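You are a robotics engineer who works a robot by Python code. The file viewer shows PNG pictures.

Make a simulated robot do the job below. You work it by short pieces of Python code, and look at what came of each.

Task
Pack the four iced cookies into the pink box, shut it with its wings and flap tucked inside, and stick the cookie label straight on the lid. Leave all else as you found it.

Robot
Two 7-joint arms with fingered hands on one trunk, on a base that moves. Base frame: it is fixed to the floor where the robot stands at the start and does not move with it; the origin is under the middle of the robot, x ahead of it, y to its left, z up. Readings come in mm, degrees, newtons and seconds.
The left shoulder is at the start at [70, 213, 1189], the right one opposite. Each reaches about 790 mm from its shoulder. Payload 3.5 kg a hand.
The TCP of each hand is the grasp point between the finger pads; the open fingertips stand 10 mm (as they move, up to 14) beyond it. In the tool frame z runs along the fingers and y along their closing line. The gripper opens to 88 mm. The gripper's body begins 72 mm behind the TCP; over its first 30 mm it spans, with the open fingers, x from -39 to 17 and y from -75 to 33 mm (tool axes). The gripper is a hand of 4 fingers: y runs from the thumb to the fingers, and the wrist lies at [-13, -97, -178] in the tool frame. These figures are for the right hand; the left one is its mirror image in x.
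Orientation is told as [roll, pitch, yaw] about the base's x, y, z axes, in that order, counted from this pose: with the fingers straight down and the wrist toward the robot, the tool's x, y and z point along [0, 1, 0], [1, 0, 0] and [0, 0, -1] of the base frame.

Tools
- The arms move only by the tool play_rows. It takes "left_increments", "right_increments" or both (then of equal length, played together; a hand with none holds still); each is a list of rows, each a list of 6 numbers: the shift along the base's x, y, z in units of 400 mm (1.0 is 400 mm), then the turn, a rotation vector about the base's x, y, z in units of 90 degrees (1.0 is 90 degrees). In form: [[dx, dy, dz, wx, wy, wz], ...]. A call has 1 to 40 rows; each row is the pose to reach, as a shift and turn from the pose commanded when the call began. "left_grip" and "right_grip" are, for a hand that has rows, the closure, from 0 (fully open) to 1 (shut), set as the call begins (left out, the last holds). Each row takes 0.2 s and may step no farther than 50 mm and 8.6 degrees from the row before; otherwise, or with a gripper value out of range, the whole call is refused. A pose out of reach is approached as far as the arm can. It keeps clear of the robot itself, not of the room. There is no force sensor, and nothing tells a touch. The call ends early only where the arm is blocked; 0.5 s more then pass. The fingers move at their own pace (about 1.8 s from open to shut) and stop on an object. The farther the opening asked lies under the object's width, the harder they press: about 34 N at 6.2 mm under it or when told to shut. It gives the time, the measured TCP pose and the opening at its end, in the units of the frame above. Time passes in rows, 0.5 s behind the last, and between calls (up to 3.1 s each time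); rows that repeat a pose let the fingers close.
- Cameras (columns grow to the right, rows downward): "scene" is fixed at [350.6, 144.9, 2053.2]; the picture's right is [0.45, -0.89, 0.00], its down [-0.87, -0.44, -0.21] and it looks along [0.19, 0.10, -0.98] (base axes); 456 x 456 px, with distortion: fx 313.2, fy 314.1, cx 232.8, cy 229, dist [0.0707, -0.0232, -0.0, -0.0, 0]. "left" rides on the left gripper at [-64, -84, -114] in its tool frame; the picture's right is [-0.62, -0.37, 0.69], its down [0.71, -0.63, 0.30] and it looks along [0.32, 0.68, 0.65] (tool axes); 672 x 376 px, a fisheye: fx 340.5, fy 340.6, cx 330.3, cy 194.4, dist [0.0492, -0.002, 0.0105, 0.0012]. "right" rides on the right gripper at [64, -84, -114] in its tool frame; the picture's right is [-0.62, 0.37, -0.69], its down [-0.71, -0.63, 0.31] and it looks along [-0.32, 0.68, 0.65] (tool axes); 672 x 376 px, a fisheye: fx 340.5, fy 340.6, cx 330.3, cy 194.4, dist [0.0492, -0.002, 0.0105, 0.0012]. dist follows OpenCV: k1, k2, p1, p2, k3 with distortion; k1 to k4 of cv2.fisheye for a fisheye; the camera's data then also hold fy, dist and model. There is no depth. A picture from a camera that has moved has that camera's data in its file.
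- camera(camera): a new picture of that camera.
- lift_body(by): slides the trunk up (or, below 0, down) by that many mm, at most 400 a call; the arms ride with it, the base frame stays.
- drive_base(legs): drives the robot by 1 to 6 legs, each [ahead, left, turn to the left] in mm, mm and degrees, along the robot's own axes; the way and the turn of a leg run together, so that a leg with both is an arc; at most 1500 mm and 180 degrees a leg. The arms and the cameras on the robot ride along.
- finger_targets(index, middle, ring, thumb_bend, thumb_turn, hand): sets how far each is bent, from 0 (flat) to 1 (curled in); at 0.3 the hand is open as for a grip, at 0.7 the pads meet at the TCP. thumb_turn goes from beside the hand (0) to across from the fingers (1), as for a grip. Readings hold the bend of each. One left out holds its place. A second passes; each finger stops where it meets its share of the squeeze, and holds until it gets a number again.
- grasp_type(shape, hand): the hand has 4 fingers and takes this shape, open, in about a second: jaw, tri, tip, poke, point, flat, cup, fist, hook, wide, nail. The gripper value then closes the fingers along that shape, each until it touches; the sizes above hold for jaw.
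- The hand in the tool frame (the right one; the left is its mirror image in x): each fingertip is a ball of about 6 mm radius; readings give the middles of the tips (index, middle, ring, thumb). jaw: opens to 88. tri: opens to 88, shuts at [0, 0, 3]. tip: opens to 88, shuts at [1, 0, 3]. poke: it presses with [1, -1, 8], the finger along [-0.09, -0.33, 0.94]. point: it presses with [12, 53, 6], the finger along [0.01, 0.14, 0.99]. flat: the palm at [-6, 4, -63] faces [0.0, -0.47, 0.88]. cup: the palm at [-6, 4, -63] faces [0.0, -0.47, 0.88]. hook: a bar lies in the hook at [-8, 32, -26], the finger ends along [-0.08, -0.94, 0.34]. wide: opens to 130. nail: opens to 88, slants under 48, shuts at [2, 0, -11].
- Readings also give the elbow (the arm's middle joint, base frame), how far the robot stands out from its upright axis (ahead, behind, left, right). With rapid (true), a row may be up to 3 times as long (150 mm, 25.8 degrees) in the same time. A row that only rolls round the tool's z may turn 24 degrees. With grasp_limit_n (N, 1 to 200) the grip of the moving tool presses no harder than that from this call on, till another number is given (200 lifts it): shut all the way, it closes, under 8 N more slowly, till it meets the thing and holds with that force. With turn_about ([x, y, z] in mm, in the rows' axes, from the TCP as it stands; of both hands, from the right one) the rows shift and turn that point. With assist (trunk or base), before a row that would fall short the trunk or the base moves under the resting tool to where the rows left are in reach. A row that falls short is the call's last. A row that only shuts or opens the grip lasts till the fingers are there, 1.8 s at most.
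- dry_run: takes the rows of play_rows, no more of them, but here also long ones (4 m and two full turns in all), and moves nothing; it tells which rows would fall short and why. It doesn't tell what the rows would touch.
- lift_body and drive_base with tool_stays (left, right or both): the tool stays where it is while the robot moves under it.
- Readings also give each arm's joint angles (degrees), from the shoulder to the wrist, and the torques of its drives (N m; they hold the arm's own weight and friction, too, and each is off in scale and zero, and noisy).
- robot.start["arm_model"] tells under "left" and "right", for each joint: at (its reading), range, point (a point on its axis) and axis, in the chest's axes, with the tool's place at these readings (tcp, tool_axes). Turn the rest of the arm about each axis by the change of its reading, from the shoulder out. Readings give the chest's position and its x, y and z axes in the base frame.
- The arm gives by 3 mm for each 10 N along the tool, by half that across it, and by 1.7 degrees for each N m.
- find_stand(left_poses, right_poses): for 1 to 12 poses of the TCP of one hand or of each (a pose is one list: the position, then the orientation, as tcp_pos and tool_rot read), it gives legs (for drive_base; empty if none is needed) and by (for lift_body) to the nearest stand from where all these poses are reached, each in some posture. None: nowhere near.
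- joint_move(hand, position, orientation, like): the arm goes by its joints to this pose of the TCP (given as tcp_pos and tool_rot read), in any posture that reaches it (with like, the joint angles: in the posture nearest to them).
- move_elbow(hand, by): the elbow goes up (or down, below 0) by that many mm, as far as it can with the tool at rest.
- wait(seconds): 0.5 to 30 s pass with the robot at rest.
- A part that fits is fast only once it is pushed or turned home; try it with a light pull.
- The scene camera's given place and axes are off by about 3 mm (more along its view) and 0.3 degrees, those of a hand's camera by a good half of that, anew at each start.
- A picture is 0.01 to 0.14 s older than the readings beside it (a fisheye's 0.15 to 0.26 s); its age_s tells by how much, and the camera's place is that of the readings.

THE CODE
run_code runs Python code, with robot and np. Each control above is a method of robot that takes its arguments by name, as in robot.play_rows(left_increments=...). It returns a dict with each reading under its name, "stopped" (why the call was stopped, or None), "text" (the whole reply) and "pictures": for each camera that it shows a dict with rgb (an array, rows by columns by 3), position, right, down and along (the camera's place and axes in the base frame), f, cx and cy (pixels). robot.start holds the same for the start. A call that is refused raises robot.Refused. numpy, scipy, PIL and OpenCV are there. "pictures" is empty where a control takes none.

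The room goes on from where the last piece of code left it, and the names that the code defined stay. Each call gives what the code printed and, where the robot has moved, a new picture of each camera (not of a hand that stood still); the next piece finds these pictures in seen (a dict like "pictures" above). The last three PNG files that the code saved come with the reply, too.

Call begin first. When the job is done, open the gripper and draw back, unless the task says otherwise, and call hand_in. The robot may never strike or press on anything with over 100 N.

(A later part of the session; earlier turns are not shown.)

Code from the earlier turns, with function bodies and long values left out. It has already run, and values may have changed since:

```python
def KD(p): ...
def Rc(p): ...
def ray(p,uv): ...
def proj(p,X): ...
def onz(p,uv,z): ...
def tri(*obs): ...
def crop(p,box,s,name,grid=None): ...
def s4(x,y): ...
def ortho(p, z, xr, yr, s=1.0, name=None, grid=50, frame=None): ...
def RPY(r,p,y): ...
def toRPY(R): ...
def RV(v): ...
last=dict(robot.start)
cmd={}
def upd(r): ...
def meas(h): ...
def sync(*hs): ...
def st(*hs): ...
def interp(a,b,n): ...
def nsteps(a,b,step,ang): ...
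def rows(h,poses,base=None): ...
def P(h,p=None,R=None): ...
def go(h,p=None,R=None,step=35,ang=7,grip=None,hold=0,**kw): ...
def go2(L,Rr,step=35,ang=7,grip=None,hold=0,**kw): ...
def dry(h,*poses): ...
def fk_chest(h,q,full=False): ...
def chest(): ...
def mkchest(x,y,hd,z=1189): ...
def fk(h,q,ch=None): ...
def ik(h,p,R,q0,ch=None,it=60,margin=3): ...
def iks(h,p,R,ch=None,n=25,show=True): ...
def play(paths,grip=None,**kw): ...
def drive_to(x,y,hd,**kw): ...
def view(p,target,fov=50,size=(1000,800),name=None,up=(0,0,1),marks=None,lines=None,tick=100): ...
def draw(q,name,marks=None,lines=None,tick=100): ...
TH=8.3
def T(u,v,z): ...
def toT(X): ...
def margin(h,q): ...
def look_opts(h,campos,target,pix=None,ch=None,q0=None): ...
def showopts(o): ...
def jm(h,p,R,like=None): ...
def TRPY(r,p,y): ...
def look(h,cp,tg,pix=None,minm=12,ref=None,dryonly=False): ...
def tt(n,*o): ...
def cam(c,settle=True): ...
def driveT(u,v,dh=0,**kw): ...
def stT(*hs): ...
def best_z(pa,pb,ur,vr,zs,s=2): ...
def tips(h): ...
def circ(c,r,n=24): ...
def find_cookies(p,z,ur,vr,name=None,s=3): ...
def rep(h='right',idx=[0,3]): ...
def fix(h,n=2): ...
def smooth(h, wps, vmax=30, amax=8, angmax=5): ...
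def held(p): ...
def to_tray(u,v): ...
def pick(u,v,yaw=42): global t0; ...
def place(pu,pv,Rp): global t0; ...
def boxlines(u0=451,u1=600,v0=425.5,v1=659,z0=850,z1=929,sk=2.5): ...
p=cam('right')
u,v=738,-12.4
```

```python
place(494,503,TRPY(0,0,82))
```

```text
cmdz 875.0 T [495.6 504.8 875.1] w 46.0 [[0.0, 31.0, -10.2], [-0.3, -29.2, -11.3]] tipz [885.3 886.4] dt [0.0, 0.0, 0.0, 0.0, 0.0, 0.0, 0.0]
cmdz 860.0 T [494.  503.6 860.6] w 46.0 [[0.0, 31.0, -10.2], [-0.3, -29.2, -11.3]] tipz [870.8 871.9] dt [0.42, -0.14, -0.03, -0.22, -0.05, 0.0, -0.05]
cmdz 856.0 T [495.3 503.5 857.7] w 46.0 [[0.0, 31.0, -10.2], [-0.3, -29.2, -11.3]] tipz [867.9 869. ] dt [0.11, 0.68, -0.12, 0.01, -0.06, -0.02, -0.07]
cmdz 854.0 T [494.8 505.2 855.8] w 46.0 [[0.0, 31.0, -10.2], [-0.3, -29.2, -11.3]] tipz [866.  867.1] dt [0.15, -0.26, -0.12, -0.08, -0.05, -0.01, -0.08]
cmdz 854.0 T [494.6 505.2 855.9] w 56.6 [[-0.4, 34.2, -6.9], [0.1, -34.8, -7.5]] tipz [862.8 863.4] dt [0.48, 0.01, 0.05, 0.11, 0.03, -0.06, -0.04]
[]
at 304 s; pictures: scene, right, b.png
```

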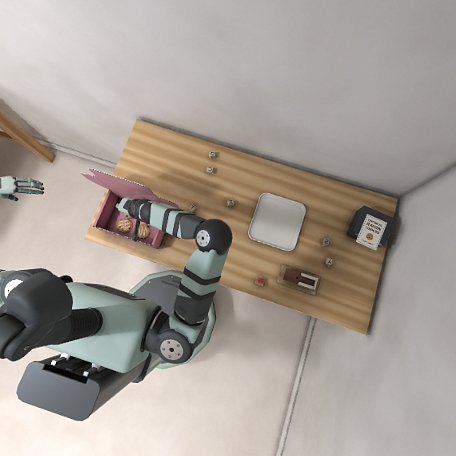

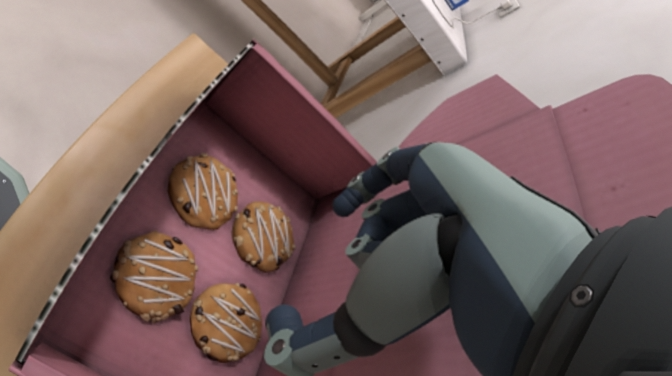

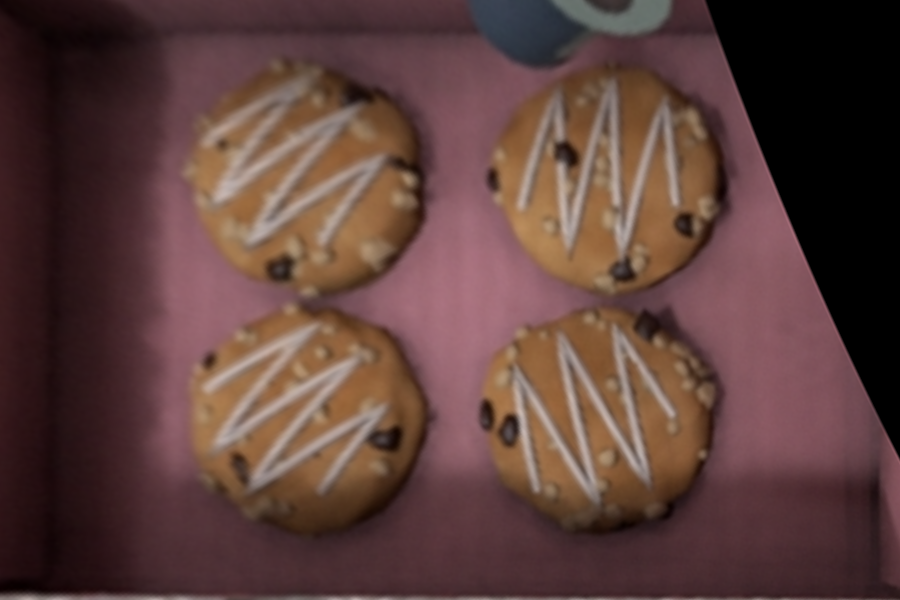

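```python
play({'right':smooth('right',[(T(500,480,975),TRPY(0,0,80)),(T(500,250,1000),TRPY(0,0,50))],vmax=40,angmax=7)},grasp_limit_n=200)
BO=T(599.5,541.7,929); BR=RV([0,0,TH-0.6])
def B(x,y,z): return BO+BR@np.array([x,y,z],float)
def toB(X): return (np.array(X)-BO)@BR
MY=np.diag([1,-1,1.]);MX=np.diag([-1,1,1.])
def BP(h,p,R):
    # pose given for the right hand in the box frame; mirrored for the left
    p=np.array(p,float)
    if h=='left': p=MY@p; R=MY@R@MX
    return BO+BR@p,BR@R
def lidR(th): return RV([0,-th,0])   # th: degrees closed from upright
WH=105.0
def wing_pt(phi,r=55,s=88,off=7.5,th=0):
    a=np.radians(phi); return lidR(th)@np.array([-r*np.sin(a)+off*np.cos(a),-WH-r*np.cos(a)-off*np.sin(a),s])
THUMB=np.array([0,-36,2.5])
def wing_pose(phi,th=0,yaw=20,**k):
    R=lidR(th)@RPY(90,0,yaw); return wing_pt(phi,th=th,**k)-R@THUMB,R
for bu,z in((0,1172),(60,1172),(60,1100),(110,1172)):
    b=T(bu,542,0); ch=mkchest(b[0],b[1],TH,z); print(bu,z)
    for phi,th in((-15,0),(95,0),(95,40)):
        pp,R=BP('right',*wing_pose(phi,th)); o=iks('right',pp,R,ch,n=8,show=False)
        print('  ',phi,th,toT(pp).round(0),[(round(m),q.round(0),round(el[2])) for m,q,el in sorted(o,key=lambda a:-a[0])[:2]])
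stT()
```

```text
!! ['right hand out of reach, approached as far as the arm can: row 9 (row 9: joint 4 at its end (1 is at the shoulder); short by 9.0 mm and 1.0 degrees)']
Traceback (most recent call last):
  File "code46", line 2, in <module>
    play({'right':smooth('right',[(T(500,480,975),TRPY(0,0,80)),(T(500,250,1000),TRPY(0,0,50))],vmax=40,angmax=7)},grasp_limit_n=200)
    ~~~~^^^^^^^^^^^^^^^^^^^^^^^^^^^^^^^^^^^^^^^^^^^^^^^^^^^^^^^^^^^^^^^^^^^^^^^^^^^^^^^^^^^^^^^^^^^^^^^^^^^^^^^^^^^^^^^^^^^^^^^^^^^^^
  File "code5", line 50, in play
    print('!!',odd); sync(*paths.keys()); raise RuntimeError('move ended early')
                                          ^^^^^^^^^^^^^^^^^^^^^^^^^^^^^^^^^^^^^^
RuntimeError: move ended early
at 307 s; pictures: scene, right
```

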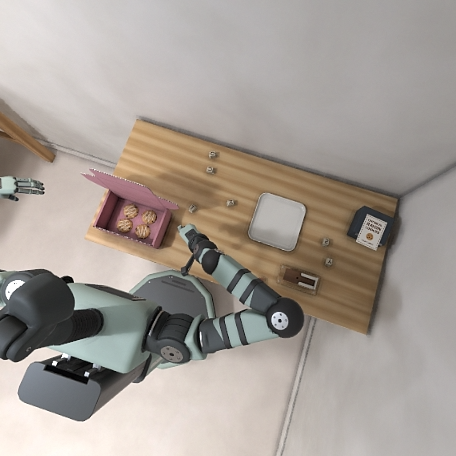

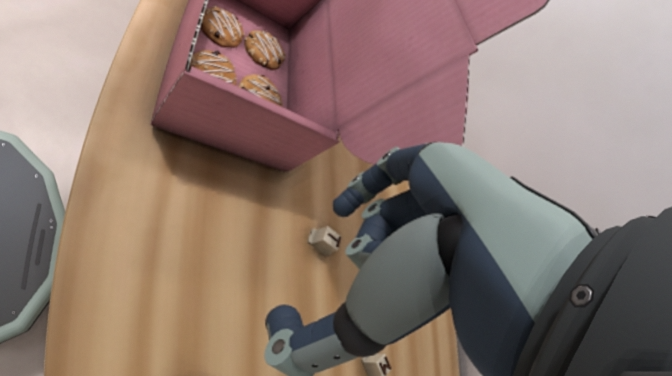

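```python
BO=T(599.5,541.7,929); BR=RV([0,0,TH-0.6])
def B(x,y,z): return BO+BR@np.array([x,y,z],float)
def toB(X): return (np.array(X)-BO)@BR
MY=np.diag([1,-1,1.]);MX=np.diag([-1,1,1.])
def BP(h,p,R):
    p=np.array(p,float)
    if h=='left': p=MY@p; R=MY@R@MX
    return BO+BR@p,BR@R
def lidR(th): return RV([0,-th,0])   # th: degrees closed from upright
WH=105.0
def wing_pt(phi,r=55,s=88,off=7.5,th=0):
    a=np.radians(phi); return lidR(th)@np.array([-r*np.sin(a)+off*np.cos(a),-WH-r*np.cos(a)-off*np.sin(a),s])
THUMB=np.array([0,-36,2.5])
def wing_pose(phi,th=0,yaw=20,**k):
    R=lidR(th)@RPY(90,0,yaw); return wing_pt(phi,th=th,**k)-R@THUMB,R
for bu,z in((0,1172),(60,1172),(60,1100),(110,1172)):
    b=T(bu,542,0); ch=mkchest(b[0],b[1],TH,z); print(bu,z)
    for phi,th in((-15,0),(95,0),(95,40)):
        pp,R=BP('right',*wing_pose(phi,th)); o=iks('right',pp,R,ch,n=8,show=False)
        print('  ',phi,th,toT(pp).round(0),[(round(m),q.round(0),round(el[2])) for m,q,el in sorted(o,key=lambda a:-a[0])[:2]])
stT()
```

```text
0 1172
   -15 0 [ 654.  395. 1017.] [(9, array([ 73.,  19.,  95.,  11.,   2., -81., -18.]), 1089), (9, array([ 72.,  19.,  95.,  11.,  -2., -81., -15.]), 1087)]
   95 0 [ 578.  444. 1017.] [(64, array([ 73.,  44.,  80.,  71., -20., -46.,  -6.]), 1102), (54, array([ 77.,  43.,  71.,  69., -30., -45.,   1.]), 1112)]
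   95 40 [526. 445. 983.] [(57, array([ 59.,  47.,  90.,  75., -27., -52., -48.]), 1059), (29, array([ 70.,  42.,  65.,  69., -55., -46., -29.]), 1081)]
60 1172
   -15 0 [ 654.  395. 1017.] [(55, array([ 73.,  43.,  78.,  58., -29., -56.,   3.]), 1099), (48, array([ 66.,  45.,  99.,  61.,   3., -57., -20.]), 1085)]
   95 0 [ 578.  444. 1017.] [(51, array([ 63.,  56.,  96.,  90.,  -4., -39., -19.]), 1089), (51, array([ 83.,  52.,  60.,  88., -33., -36.,  -4.]), 1136)]
   95 40 [526. 445. 983.] [(52, array([ 59.,  56.,  84.,  92., -29., -45., -53.]), 1075), (27, array([ 78.,  50.,  51.,  88., -57., -38., -38.]), 1111)]
60 1100
   -15 0 [ 654.  395. 1017.] [(57, array([ 85.,  47.,  72.,  67., -27., -52.,   8.]), 1072), (43, array([ 88.,  45.,  62.,  64., -41., -49.,  18.]), 1081)]
   95 0 [ 578.  444. 1017.] [(49, array([100.,  54.,  50.,  95., -34., -32.,   4.]), 1116), (49, array([ 99.,  54.,  52.,  95., -32., -33.,   3.]), 1113)]
   95 40 [526. 445. 983.] [(42, array([ 58.,  62., 100., 102., -14., -41., -53.]), 1019), (32, array([ 93.,  54.,  46.,  98., -52., -34., -36.]), 1090)]
110 1172
   -15 0 [ 654.  395. 1017.] [(63, array([ 73.,  54.,  79.,  78., -21., -49.,  -7.]), 1110), (51, array([ 64.,  55.,  96.,  79.,  -4., -50., -17.]), 1093)]
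   95 0 [ 578.  444. 1017.] [(43, array([ 94.,  55.,  42., 101., -41., -30.,  -6.]), 1164), (43, array([ 93.,  56.,  44., 101., -40., -30.,  -7.]), 1162)]
   95 40 [526. 445. 983.] [(40, array([ 60.,  63.,  79., 104., -30., -42., -58.]), 1088), (26, array([ 83.,  54.,  41., 101., -58., -35., -47.]), 1129)]
left T [ 472.1  835.  1051. ] [  0.1 -15.  -60.1] w 85.5 err [-1.3 -0.3  0.5] q [ 100.  103.  105.  101.   84.  -47. -140.] elbT [ 177.  918. 1166.]
right T [502.4 292.5 996.8] [ 0.1  0.1 55.4] w 56.6 err [0. 0. 0.] q [136.  56.  54. 144.  41.   2. -58.] elbT [ 357.  -33. 1287.]
at 307 s; pictures: none, as the robot has not moved
```

```python
driveT(60,542)
for h in('left','right'): upd(robot.grasp_type(shape='jaw',hand=h))
sync()
pre={h:BP(h,wing_pose(-15)[0]+np.array([0,-75,0]),wing_pose(-15)[1]) for h in('left','right')}
mid={h:BP(h,[-70,-270,100],RPY(45,0,25)) for h in('left','right')}
for h in('left','right'): dry(h,mid[h],pre[h])
```

```text
base [-19.4, 541.8, 8.1]
baseT [ 59.  538.9] -0.20000000000000107
every row is in reach
left fingertips at the last pose, as now bent (base frame): [[588.0, 837.0, 1022.0], [589.0, 836.0, 1008.0], [589.0, 839.0, 994.0], [491.0, 859.0, 1017.0]]
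every row is in reach
right fingertips at the last pose, as now bent (base frame): [[643.0, 436.0, 1023.0], [641.0, 437.0, 1009.0], [641.0, 434.0, 994.0], [556.0, 389.0, 1018.0]]
at 310 s; pictures: scene, right, left
```

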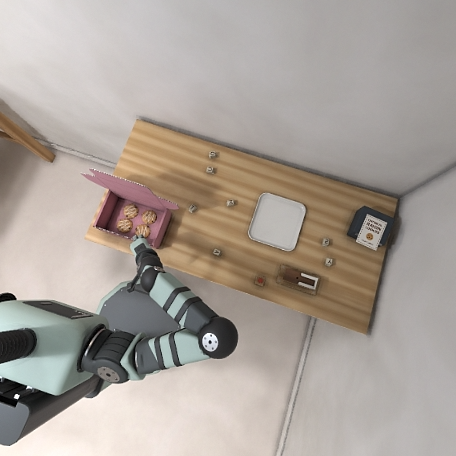

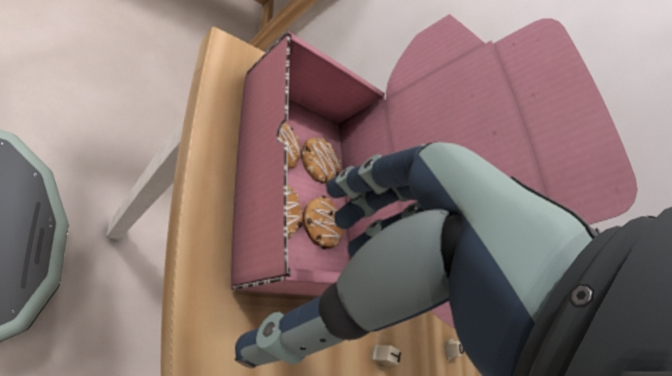

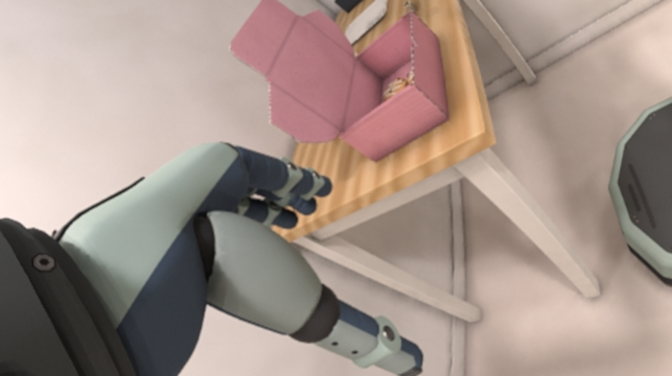

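```python
H2=('left','right')
go2(mid['left'],mid['right'],grip={'left':0.32,'right':0.32}); go2(pre['left'],pre['right']); 
for h in H2: fix(h)
stT(); 
for h in H2: print(last[h+'_fingertips'],toB(tips(h)).round(0).tolist())
WING=[(0,1),(12,2.5),(25,9),(40,22),(55,42),(68,63),(68,112),(0,136)]
LIDL=143.5; FLAPL=72
def model(th=0,pl=0,pr=0,fl=0,box=True):
    L=[]; Rl=lidR(th); W=lambda q:B(*(Rl@np.array(q,float)))
    if box:
        c=[(-148.5,-116.5),(0.5,-116.5),(0.5,116.5),(-148.5,116.5)]
        L+=[[B(a,b,z) for a,b in c+c[:1]] for z in(0,)]+[[B(a,b,0),B(a,b,-79)] for a,b in c]
    L.append([W((0,-WH,0)),W((0,-WH,LIDL)),W((0,WH,LIDL)),W((0,WH,0))])
    for sg,ph in((1,pl),(-1,pr)):
        a=np.radians(ph); L.append([W((-r*np.sin(a),sg*(WH+r*np.cos(a)),s)) for r,s in WING])
    a=np.radians(fl); L.append([W((-r*np.sin(a),y,LIDL+r*np.cos(a))) for y,r in((-101,0),(-101,55),(-95,67),(-84,FLAPL),(84,FLAPL),(95,67),(101,55),(101,0))])
    return L
def look2(L=None,tg=None,fov=80,marks=False,sc=True):
    global PL,PR,PS
    PL=cam('left');PR=cam('right',False);PS=cam('scene',False); tg=B(-40,0,60) if tg is None else tg
    mk=(list(tips('left'))+list(tips('right'))) if marks else None
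    global VL,VR,VS
    VL=view(PL,tg,fov,(900,800),'a.png',lines=L,marks=mk);VR=view(PR,tg,fov,(900,800),'b.png',lines=L,marks=mk)
    if sc: VS=view(PS,B(-50,0,50),24,(900,700),'c.png',lines=L,up=(1,.146,0))
look2(model())
```

```text
left T [ 658.8  761.9 1016.8] [-89.9   0.  -20.7] w 60.0 err [ 0.8 -0.4 -0.2] q [ 70.  42. 106.  41.  32. -74. -44.] elbT [ 352.  935. 1095.]
right T [ 654.6  320.4 1017.2] [89.8  0.  19.3] w 59.8 err [1.3 0.5 0.2] q [ 69.  48.  92.  51. -13. -69.  -7.] elbT [ 335.  132. 1092.]
[[-5.5, 35.4, 3.0], [9.1, 35.2, 3.0], [23.2, 35.3, 0.0], [-0.1, -35.5, 2.5]] [[89.0, 206.0, 93.0], [89.0, 206.0, 79.0], [90.0, 209.0, 65.0], [23.0, 231.0, 88.0]]
[[4.7, 35.2, 4.3], [-8.6, 35.8, 4.2], [-22.7, 37.1, 0.0], [0.0, -36.5, 2.9]] [[89.0, -205.0, 93.0], [90.0, -205.0, 80.0], [92.0, -208.0, 66.0], [22.0, -230.0, 88.0]]
at 321 s; pictures: scene, right, left, a.png, b.png, c.png
```

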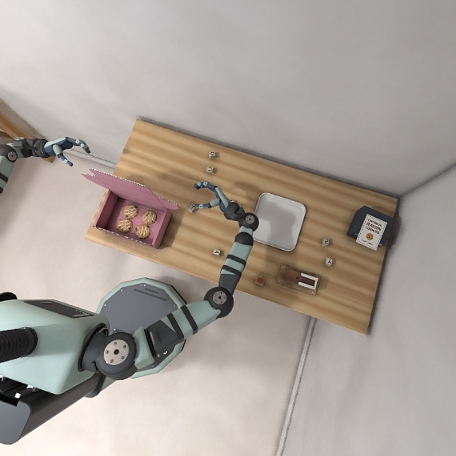

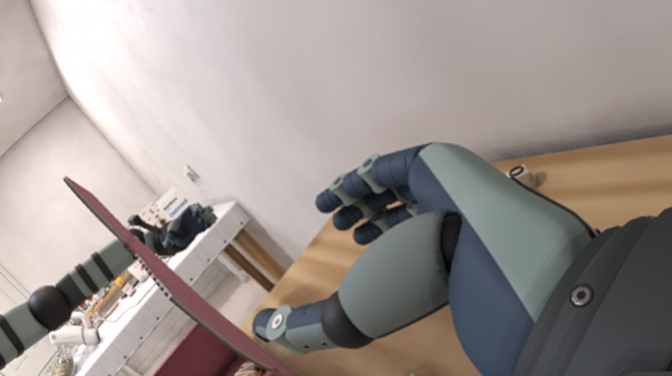

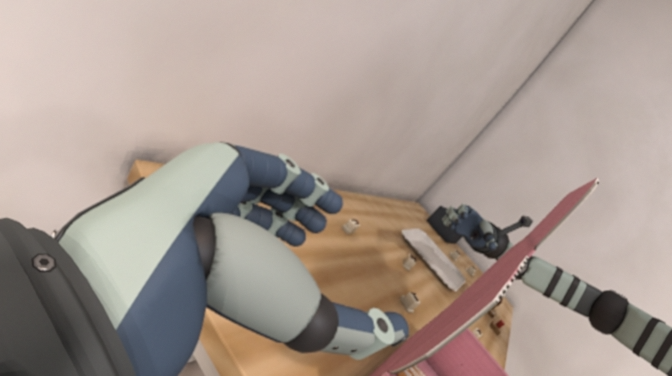

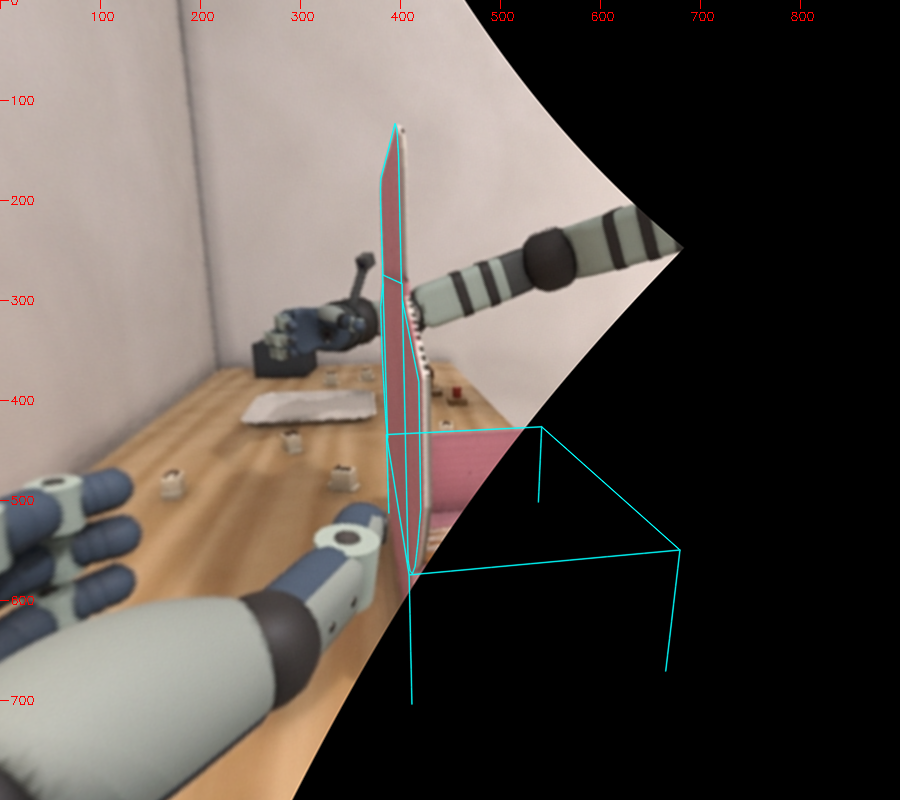

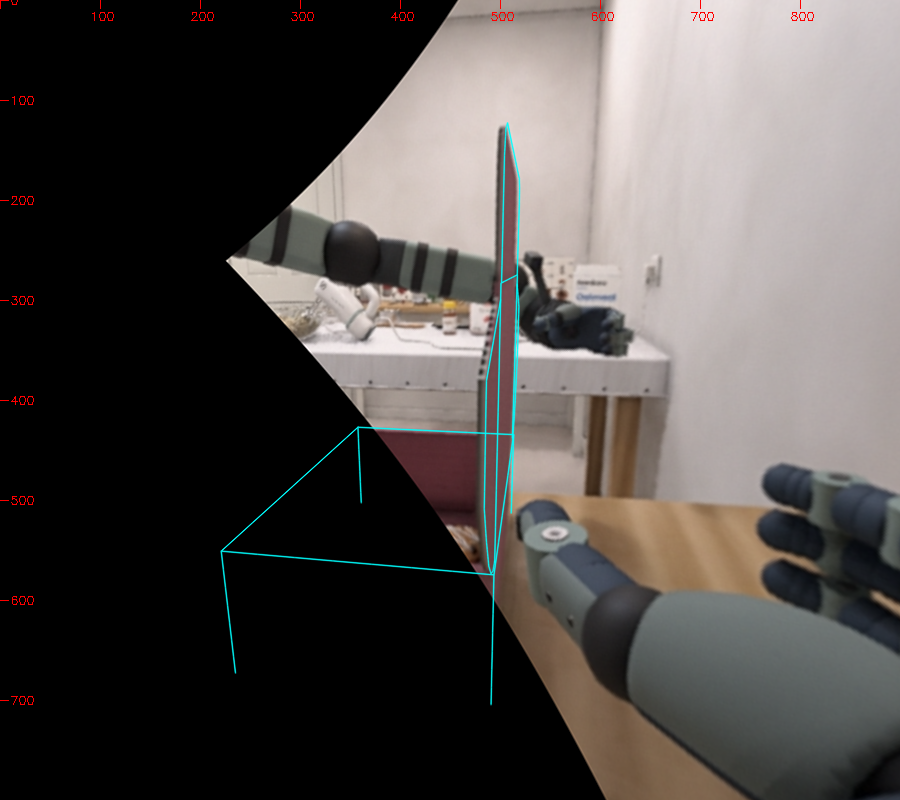

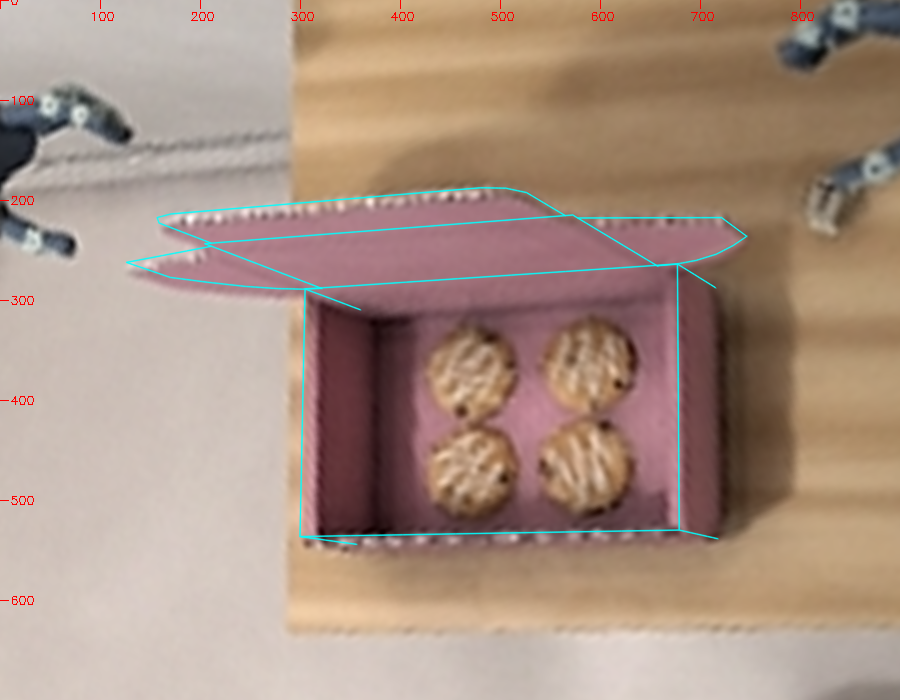

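```python
def both(seq,grip=None,**kw):
    return play({h:[BP(h,*q) for q in seq] for h in H2},None if grip is None else {h:grip for h in H2},**kw)
def goB(q,step=20,ang=6,**kw): return go2(BP('left',*q),BP('right',*q),step=step,ang=ang,**kw)
goB(wing_pose(-15))
both([wing_pose(a) for a in np.arange(-10,46,5)])
look2(model(0,45,45),marks=True)
```

```text
at 326 s; pictures: scene, right, left, a.png, b.png, c.png
```

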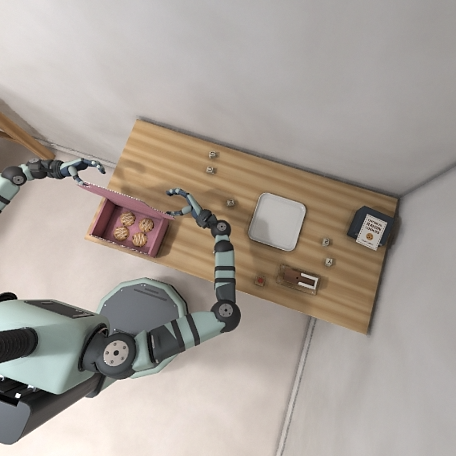

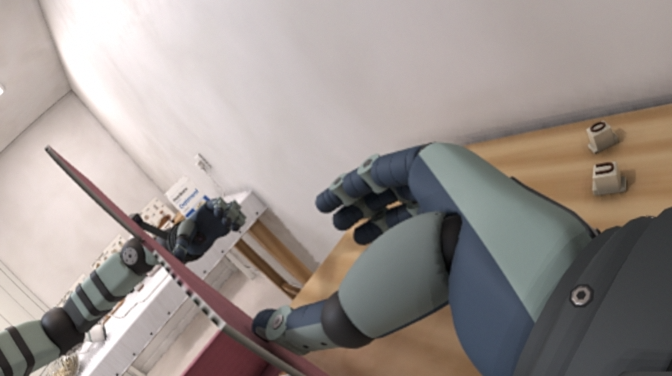

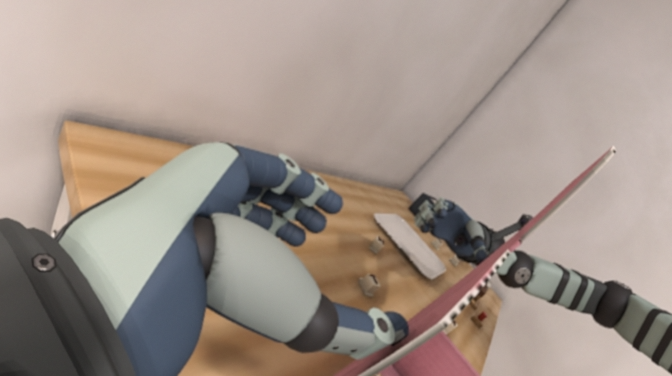

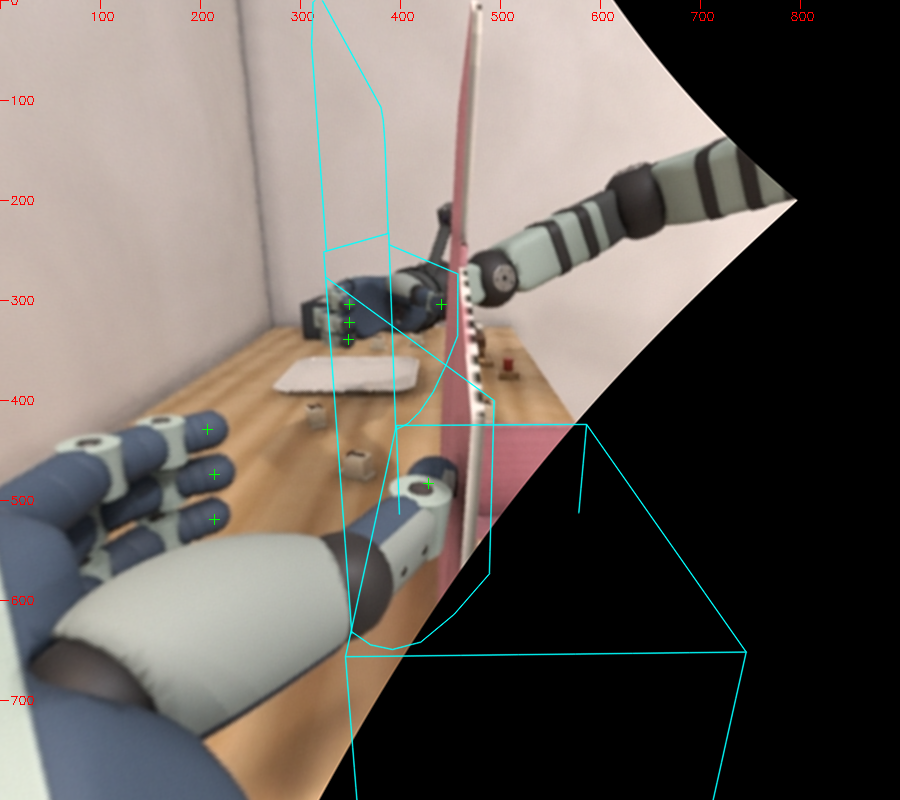

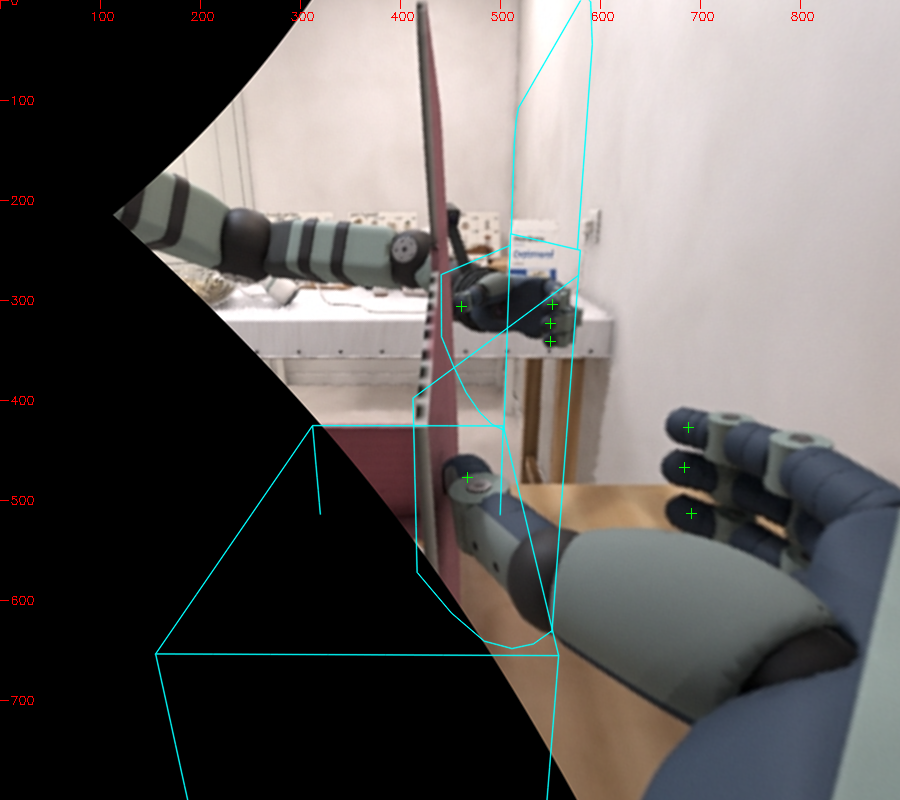

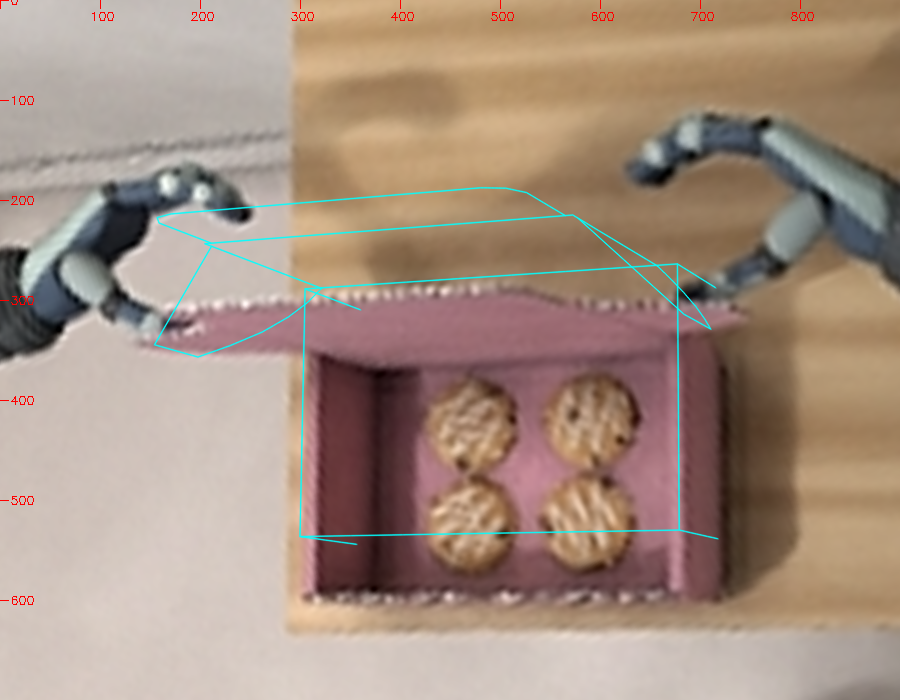

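```python
p45,R45=wing_pose(45)
goB((p45+np.array([14,0,0]),R45),step=7); goB((p45+np.array([14,-60,0]),R45))
BO0=BO.copy();BR0=BR.copy()
BO=BO0+BR0@np.array([-31,0,0])
look2(model())
```

```text
at 329 s; pictures: scene, right, left, a.png, b.png, c.png
```

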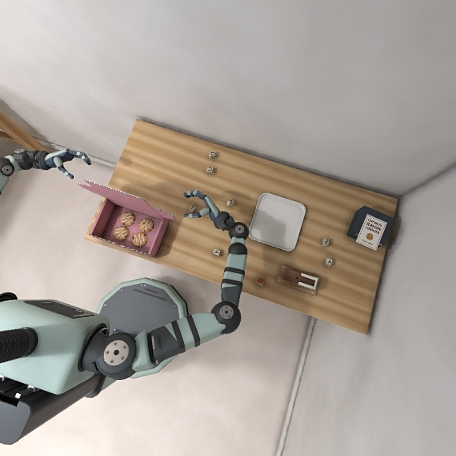

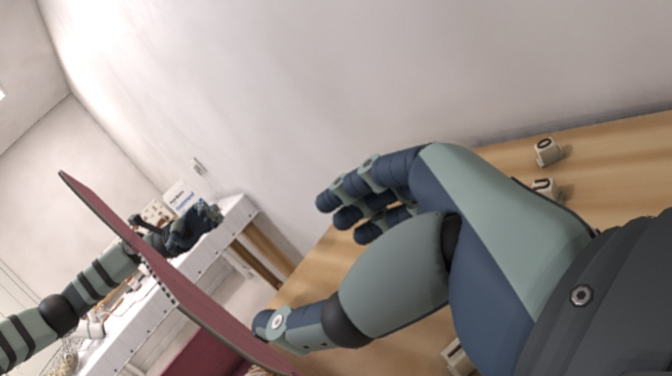

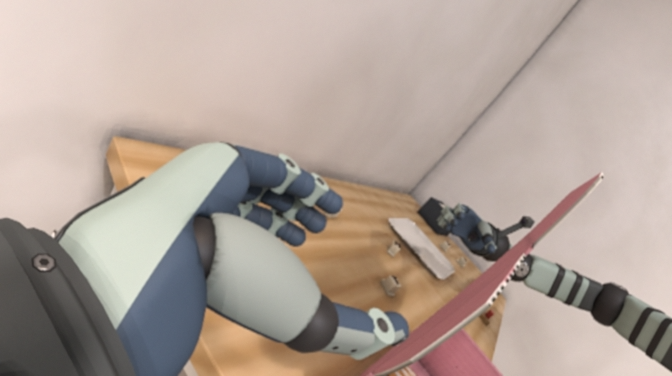

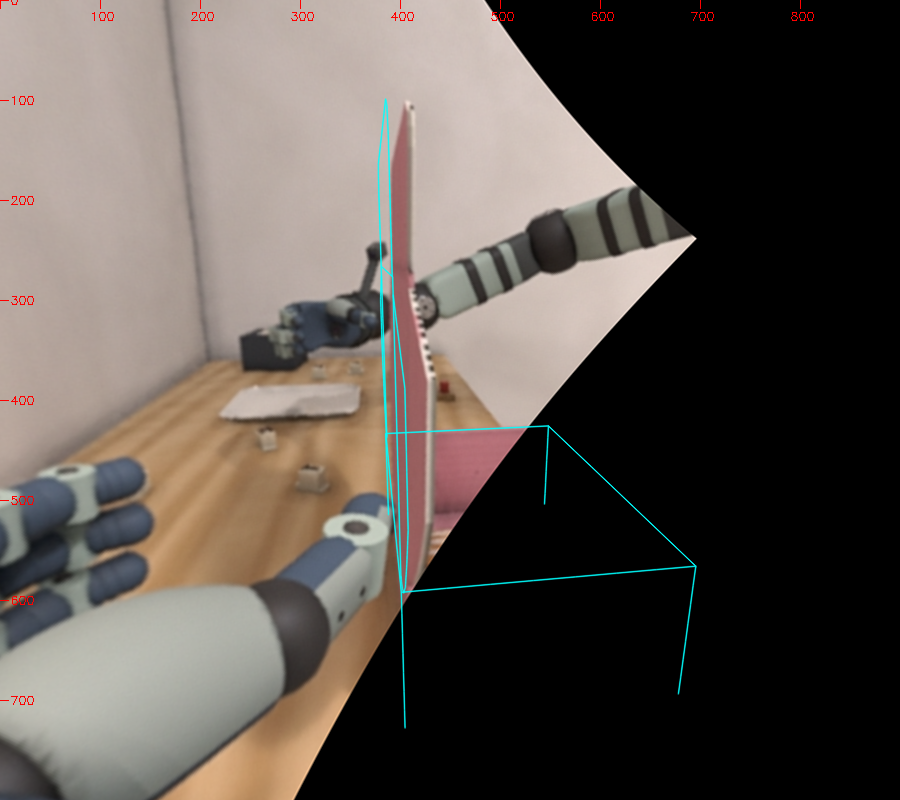

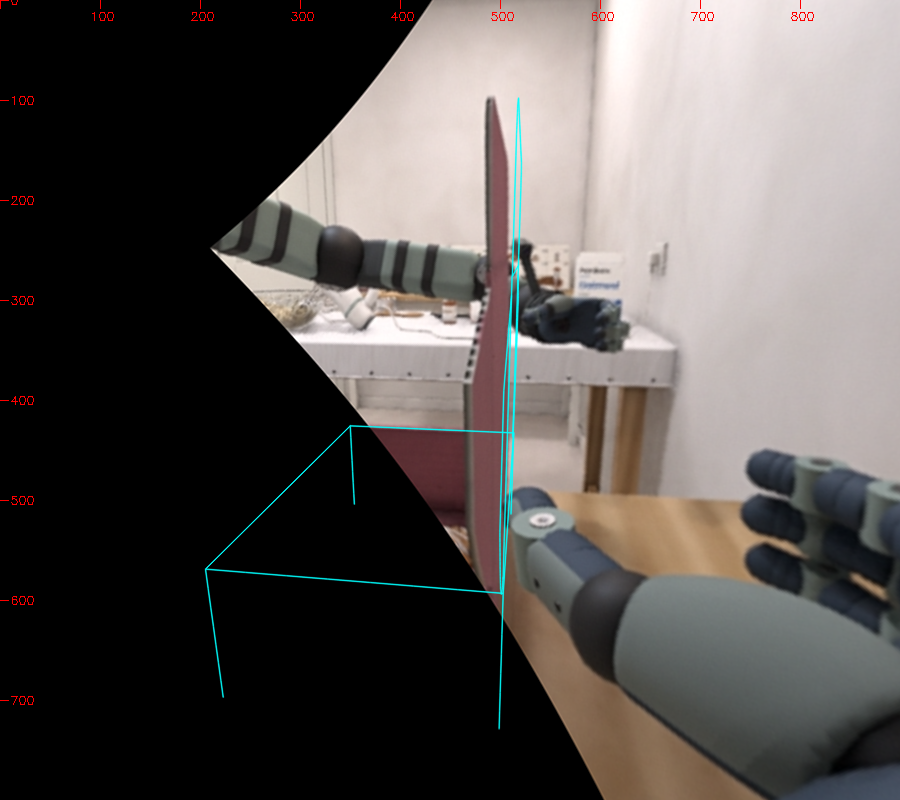

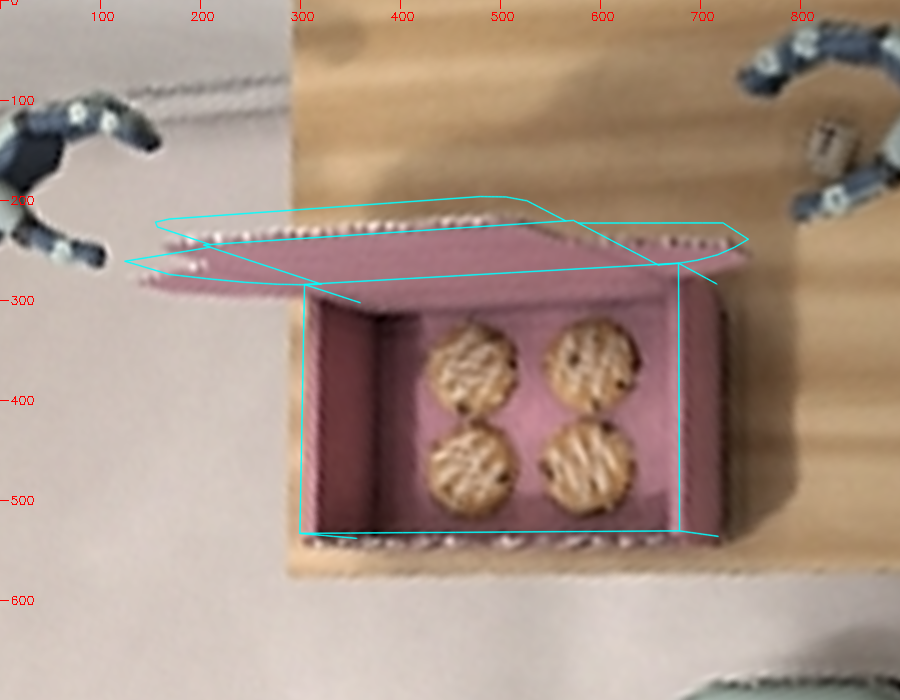

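```python
def BQ(p,R): return (BO+BR@np.array(p,float),BR@(RPY(*R) if np.ndim(R)==1 else R))
def stB(*hs):
    for h in hs or H2:
        p,R=meas(h); print(h,'B',toB(p).round(1),toRPY(BR.T@R).round(1),'w',last[h+'_gripper_width'],'err',((p-cmd[h][0])@BR).round(1),'q',np.round(last[h+'_joint angles']),'tq',last[h+'_joint torques'])
w=[BQ([-60,260,110],(-70,0,-20)),BQ([-150,170,90],(-20,0,-20)),BQ([-147,-45,50],(0,0,0)),BQ([-147,-45,-18],(0,0,0))]
dry('left',*w)
iks('left',*w[3],n=6);
```

```text
left hand would fall short: row 3, 4 (row 3: joint 4 at its end (1 is at the shoulder); short by 218.0 mm and 29.0 degrees; another posture of the arm reaches the last pose; with assist the robot looks for a place from which the rows are in reach)
left fingertips at the last pose, as now bent (base frame): [[382.0, 554.0, 908.0], [379.0, 568.0, 908.0], [378.0, 582.0, 911.0], [310.0, 549.0, 908.0]]
5 [116. -15.  69. 122.  79.  19.  46.] elb [ 287.  705. 1280.]
7 [120. -16.  66. 122.  74.  18.  47.] elb [ 278.  696. 1295.]
3 [128. -20.  61. 123.  64.  15.  49.] elb [ 256.  675. 1322.]
at 329 s; pictures: scene
```

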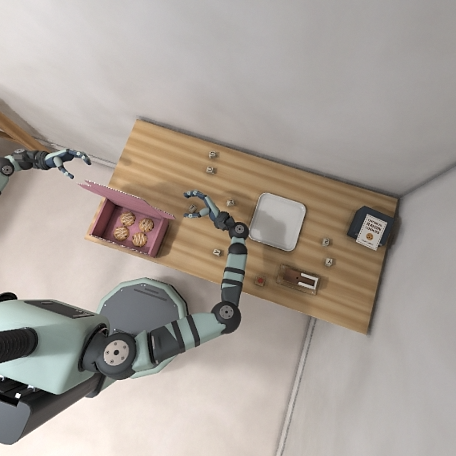

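```python
def bestm(h,p,R,ch,seeds=None):
    sg=1 if h=='right' else -1; best=(-1,None)
    for s in seeds or (last[h+'_joint angles'],[100,45,50,100,30,0,-30],[70,30,90,100,0,0,0],[115,0,60,110,60,10,30]):
        q,e=ik(h,p,R,s,ch,it=35)
        if e<1 and margin(h,q)>best[0]: best=(margin(h,q),q)
    return best
THUMB=np.array([0,-36,2.5])
for bu,bv in((59,539),(20,539),(20,480),(60,470),(-20,500)):
    b=T(bu,bv,0); ch=mkchest(b[0],b[1],TH,1172); out=[]
    for dx in(0,40):
        for roll in(-30,-45):
            out.append(round(bestm('left',*BQ([-147+dx,-45,-15],(roll,0,0)),ch)[0]))
    for phi in(-15,60,140):
        pp,R=wing_pose(phi,yaw=0,s=68); out.append(round(bestm('right',*BQ(pp+[40,0,0],R),ch)[0]))
    print(bu,bv,out)
```

```text
59 539 [9, 7, 16, 14, 60, 47, 45]
20 539 [15, 14, 23, 22, 58, 57, 55]
20 480 [10, 10, 18, 18, 60, 54, 55]
60 470 [-1, -1, 9, 9, 61, 44, 45]
-20 500 [19, 19, 27, 27, 49, 61, 61]
at 329 s; pictures: none, as the robot has not moved
```

```python
goB((np.array([30,-245,88]),RPY(90,0,10)))
driveT(12,540)
w=[BQ([-110,230,110],(-70,0,-20)),BQ([-160,120,90],(-45,0,-10)),BQ([-147,-45,40],(-40,0,0))]
r=dry('left',*w)
if 'every row' in r['text']:
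    play({'left':smooth('left',w,vmax=35,angmax=6)},{'left':0.55}); fix('left'); stB(); print(toB(tips('left')))
    PL=cam('left'); view(PL,B(-147,-45,0),80,(900,800),'a.png',lines=model(2,2,2),marks=list(tips('left')))
```

```text
base [-66.9, 538.4, 8.3]
baseT [ 11.5 542.4] 0.0
every row is in reach
left fingertips at the last pose, as now bent (base frame): [[380.0, 553.0, 970.0], [378.0, 564.0, 961.0], [377.0, 576.0, 954.0], [308.0, 547.0, 967.0]]
left B [-148.2  -43.7   41.6] [-40.2   0.2  -0.1] w 38.7 err [-1.2  1.3  1.6] q [ 75.  31. 106. 133.  68.  46.   7.] tq [7.96, 0.45, 4.8, 1.26, -0.59, 0.46, 0.09]
right B [ -17.  -242.2   87.3] [89.9  0.2 10.5] w 60.2 err [ 0.2 -1.8 -1.1] q [ 65.  68.  91.  82. -17. -50.  -9.] tq [11.27, 4.59, 7.08, 0.84, -1.17, -0.1, -0.06]
[[-123.9  -49.8   41.9]
 [-122.7  -39.8   33.4]
 [-121.1  -26.2   26.2]
 [-174.4  -45.6   40. ]]
at 338 s; pictures: scene, right, left, a.png
```

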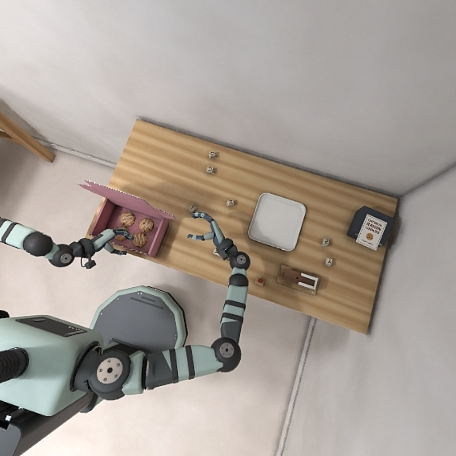

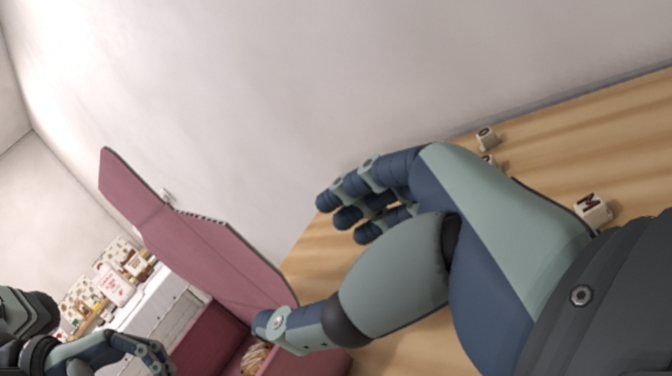

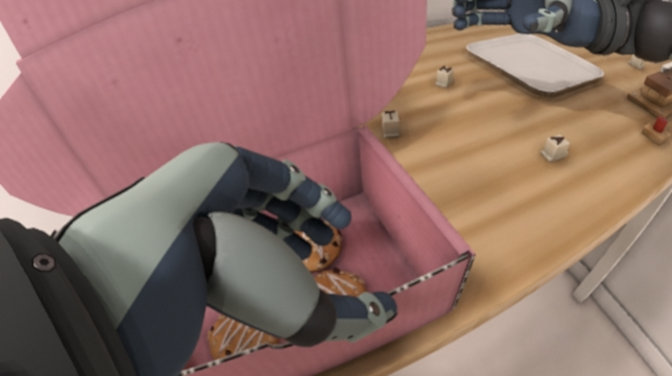

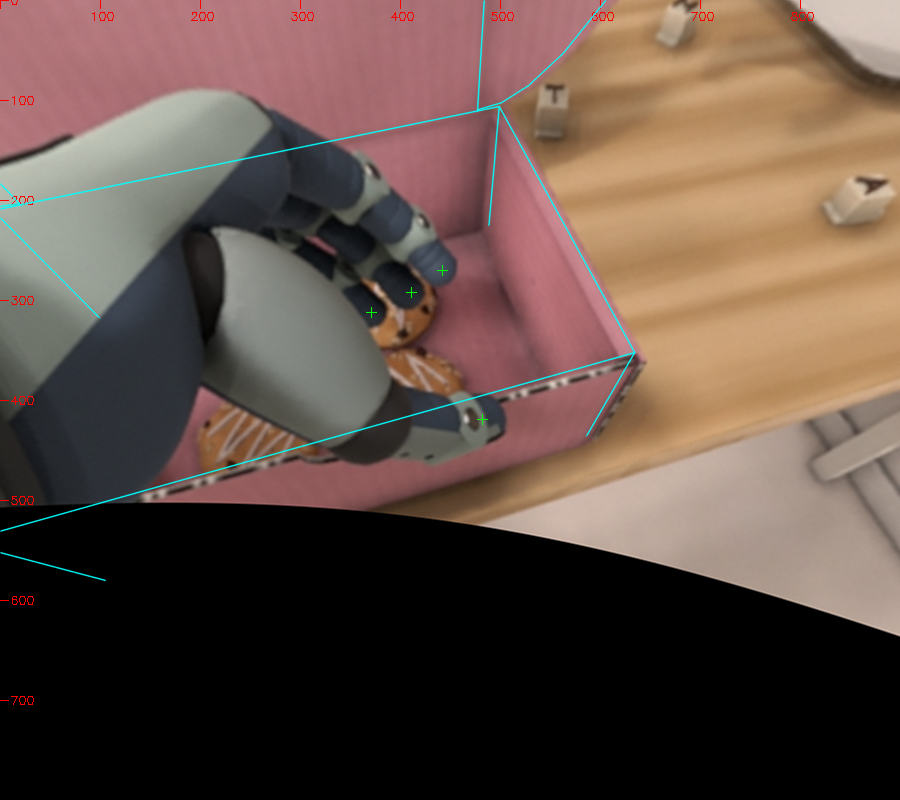

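```python
go('left',*BQ([-149.5,-45,-14],(-40,0,0)),step=12)
go('left',grip=1.0,hold=6,grasp_limit_n=12); stB('left'); print(last['left_fingertips'])
go('left',*BQ([-149.5+41,-45,-13.5],(-40,0,0)),step=6); stB('left')
BO=BO+BR@np.array([39,0,0])
look2(model(2,2,2),tg=B(-70,-60,30),fov=90)
```

```text
left B [-150.8  -44.7  -13.2] [-40.1   0.1  -0. ] w 0.5 err [-1.3  0.3  0.8] q [ 63.  34. 102. 130.  50.  53. -15.] tq [7.68, 0.18, 4.72, 1.96, -0.93, 0.19, 0.12]
[[-5.5, 4.4, 2.7], [9.6, 3.6, 2.0], [23.2, 4.2, 0.0], [0.2, -7.9, 2.5]]
left B [-109.4  -44.9  -13.6] [-40.2   0.1  -0.2] w 0.0 err [-0.9  0.1 -0.1] q [ 64.  34. 103. 122.  45.  47. -22.] tq [8.82, -0.14, 5.38, 2.13, -1.0, 0.22, 0.04]
at 345 s; pictures: scene, left, a.png, b.png, c.png
```

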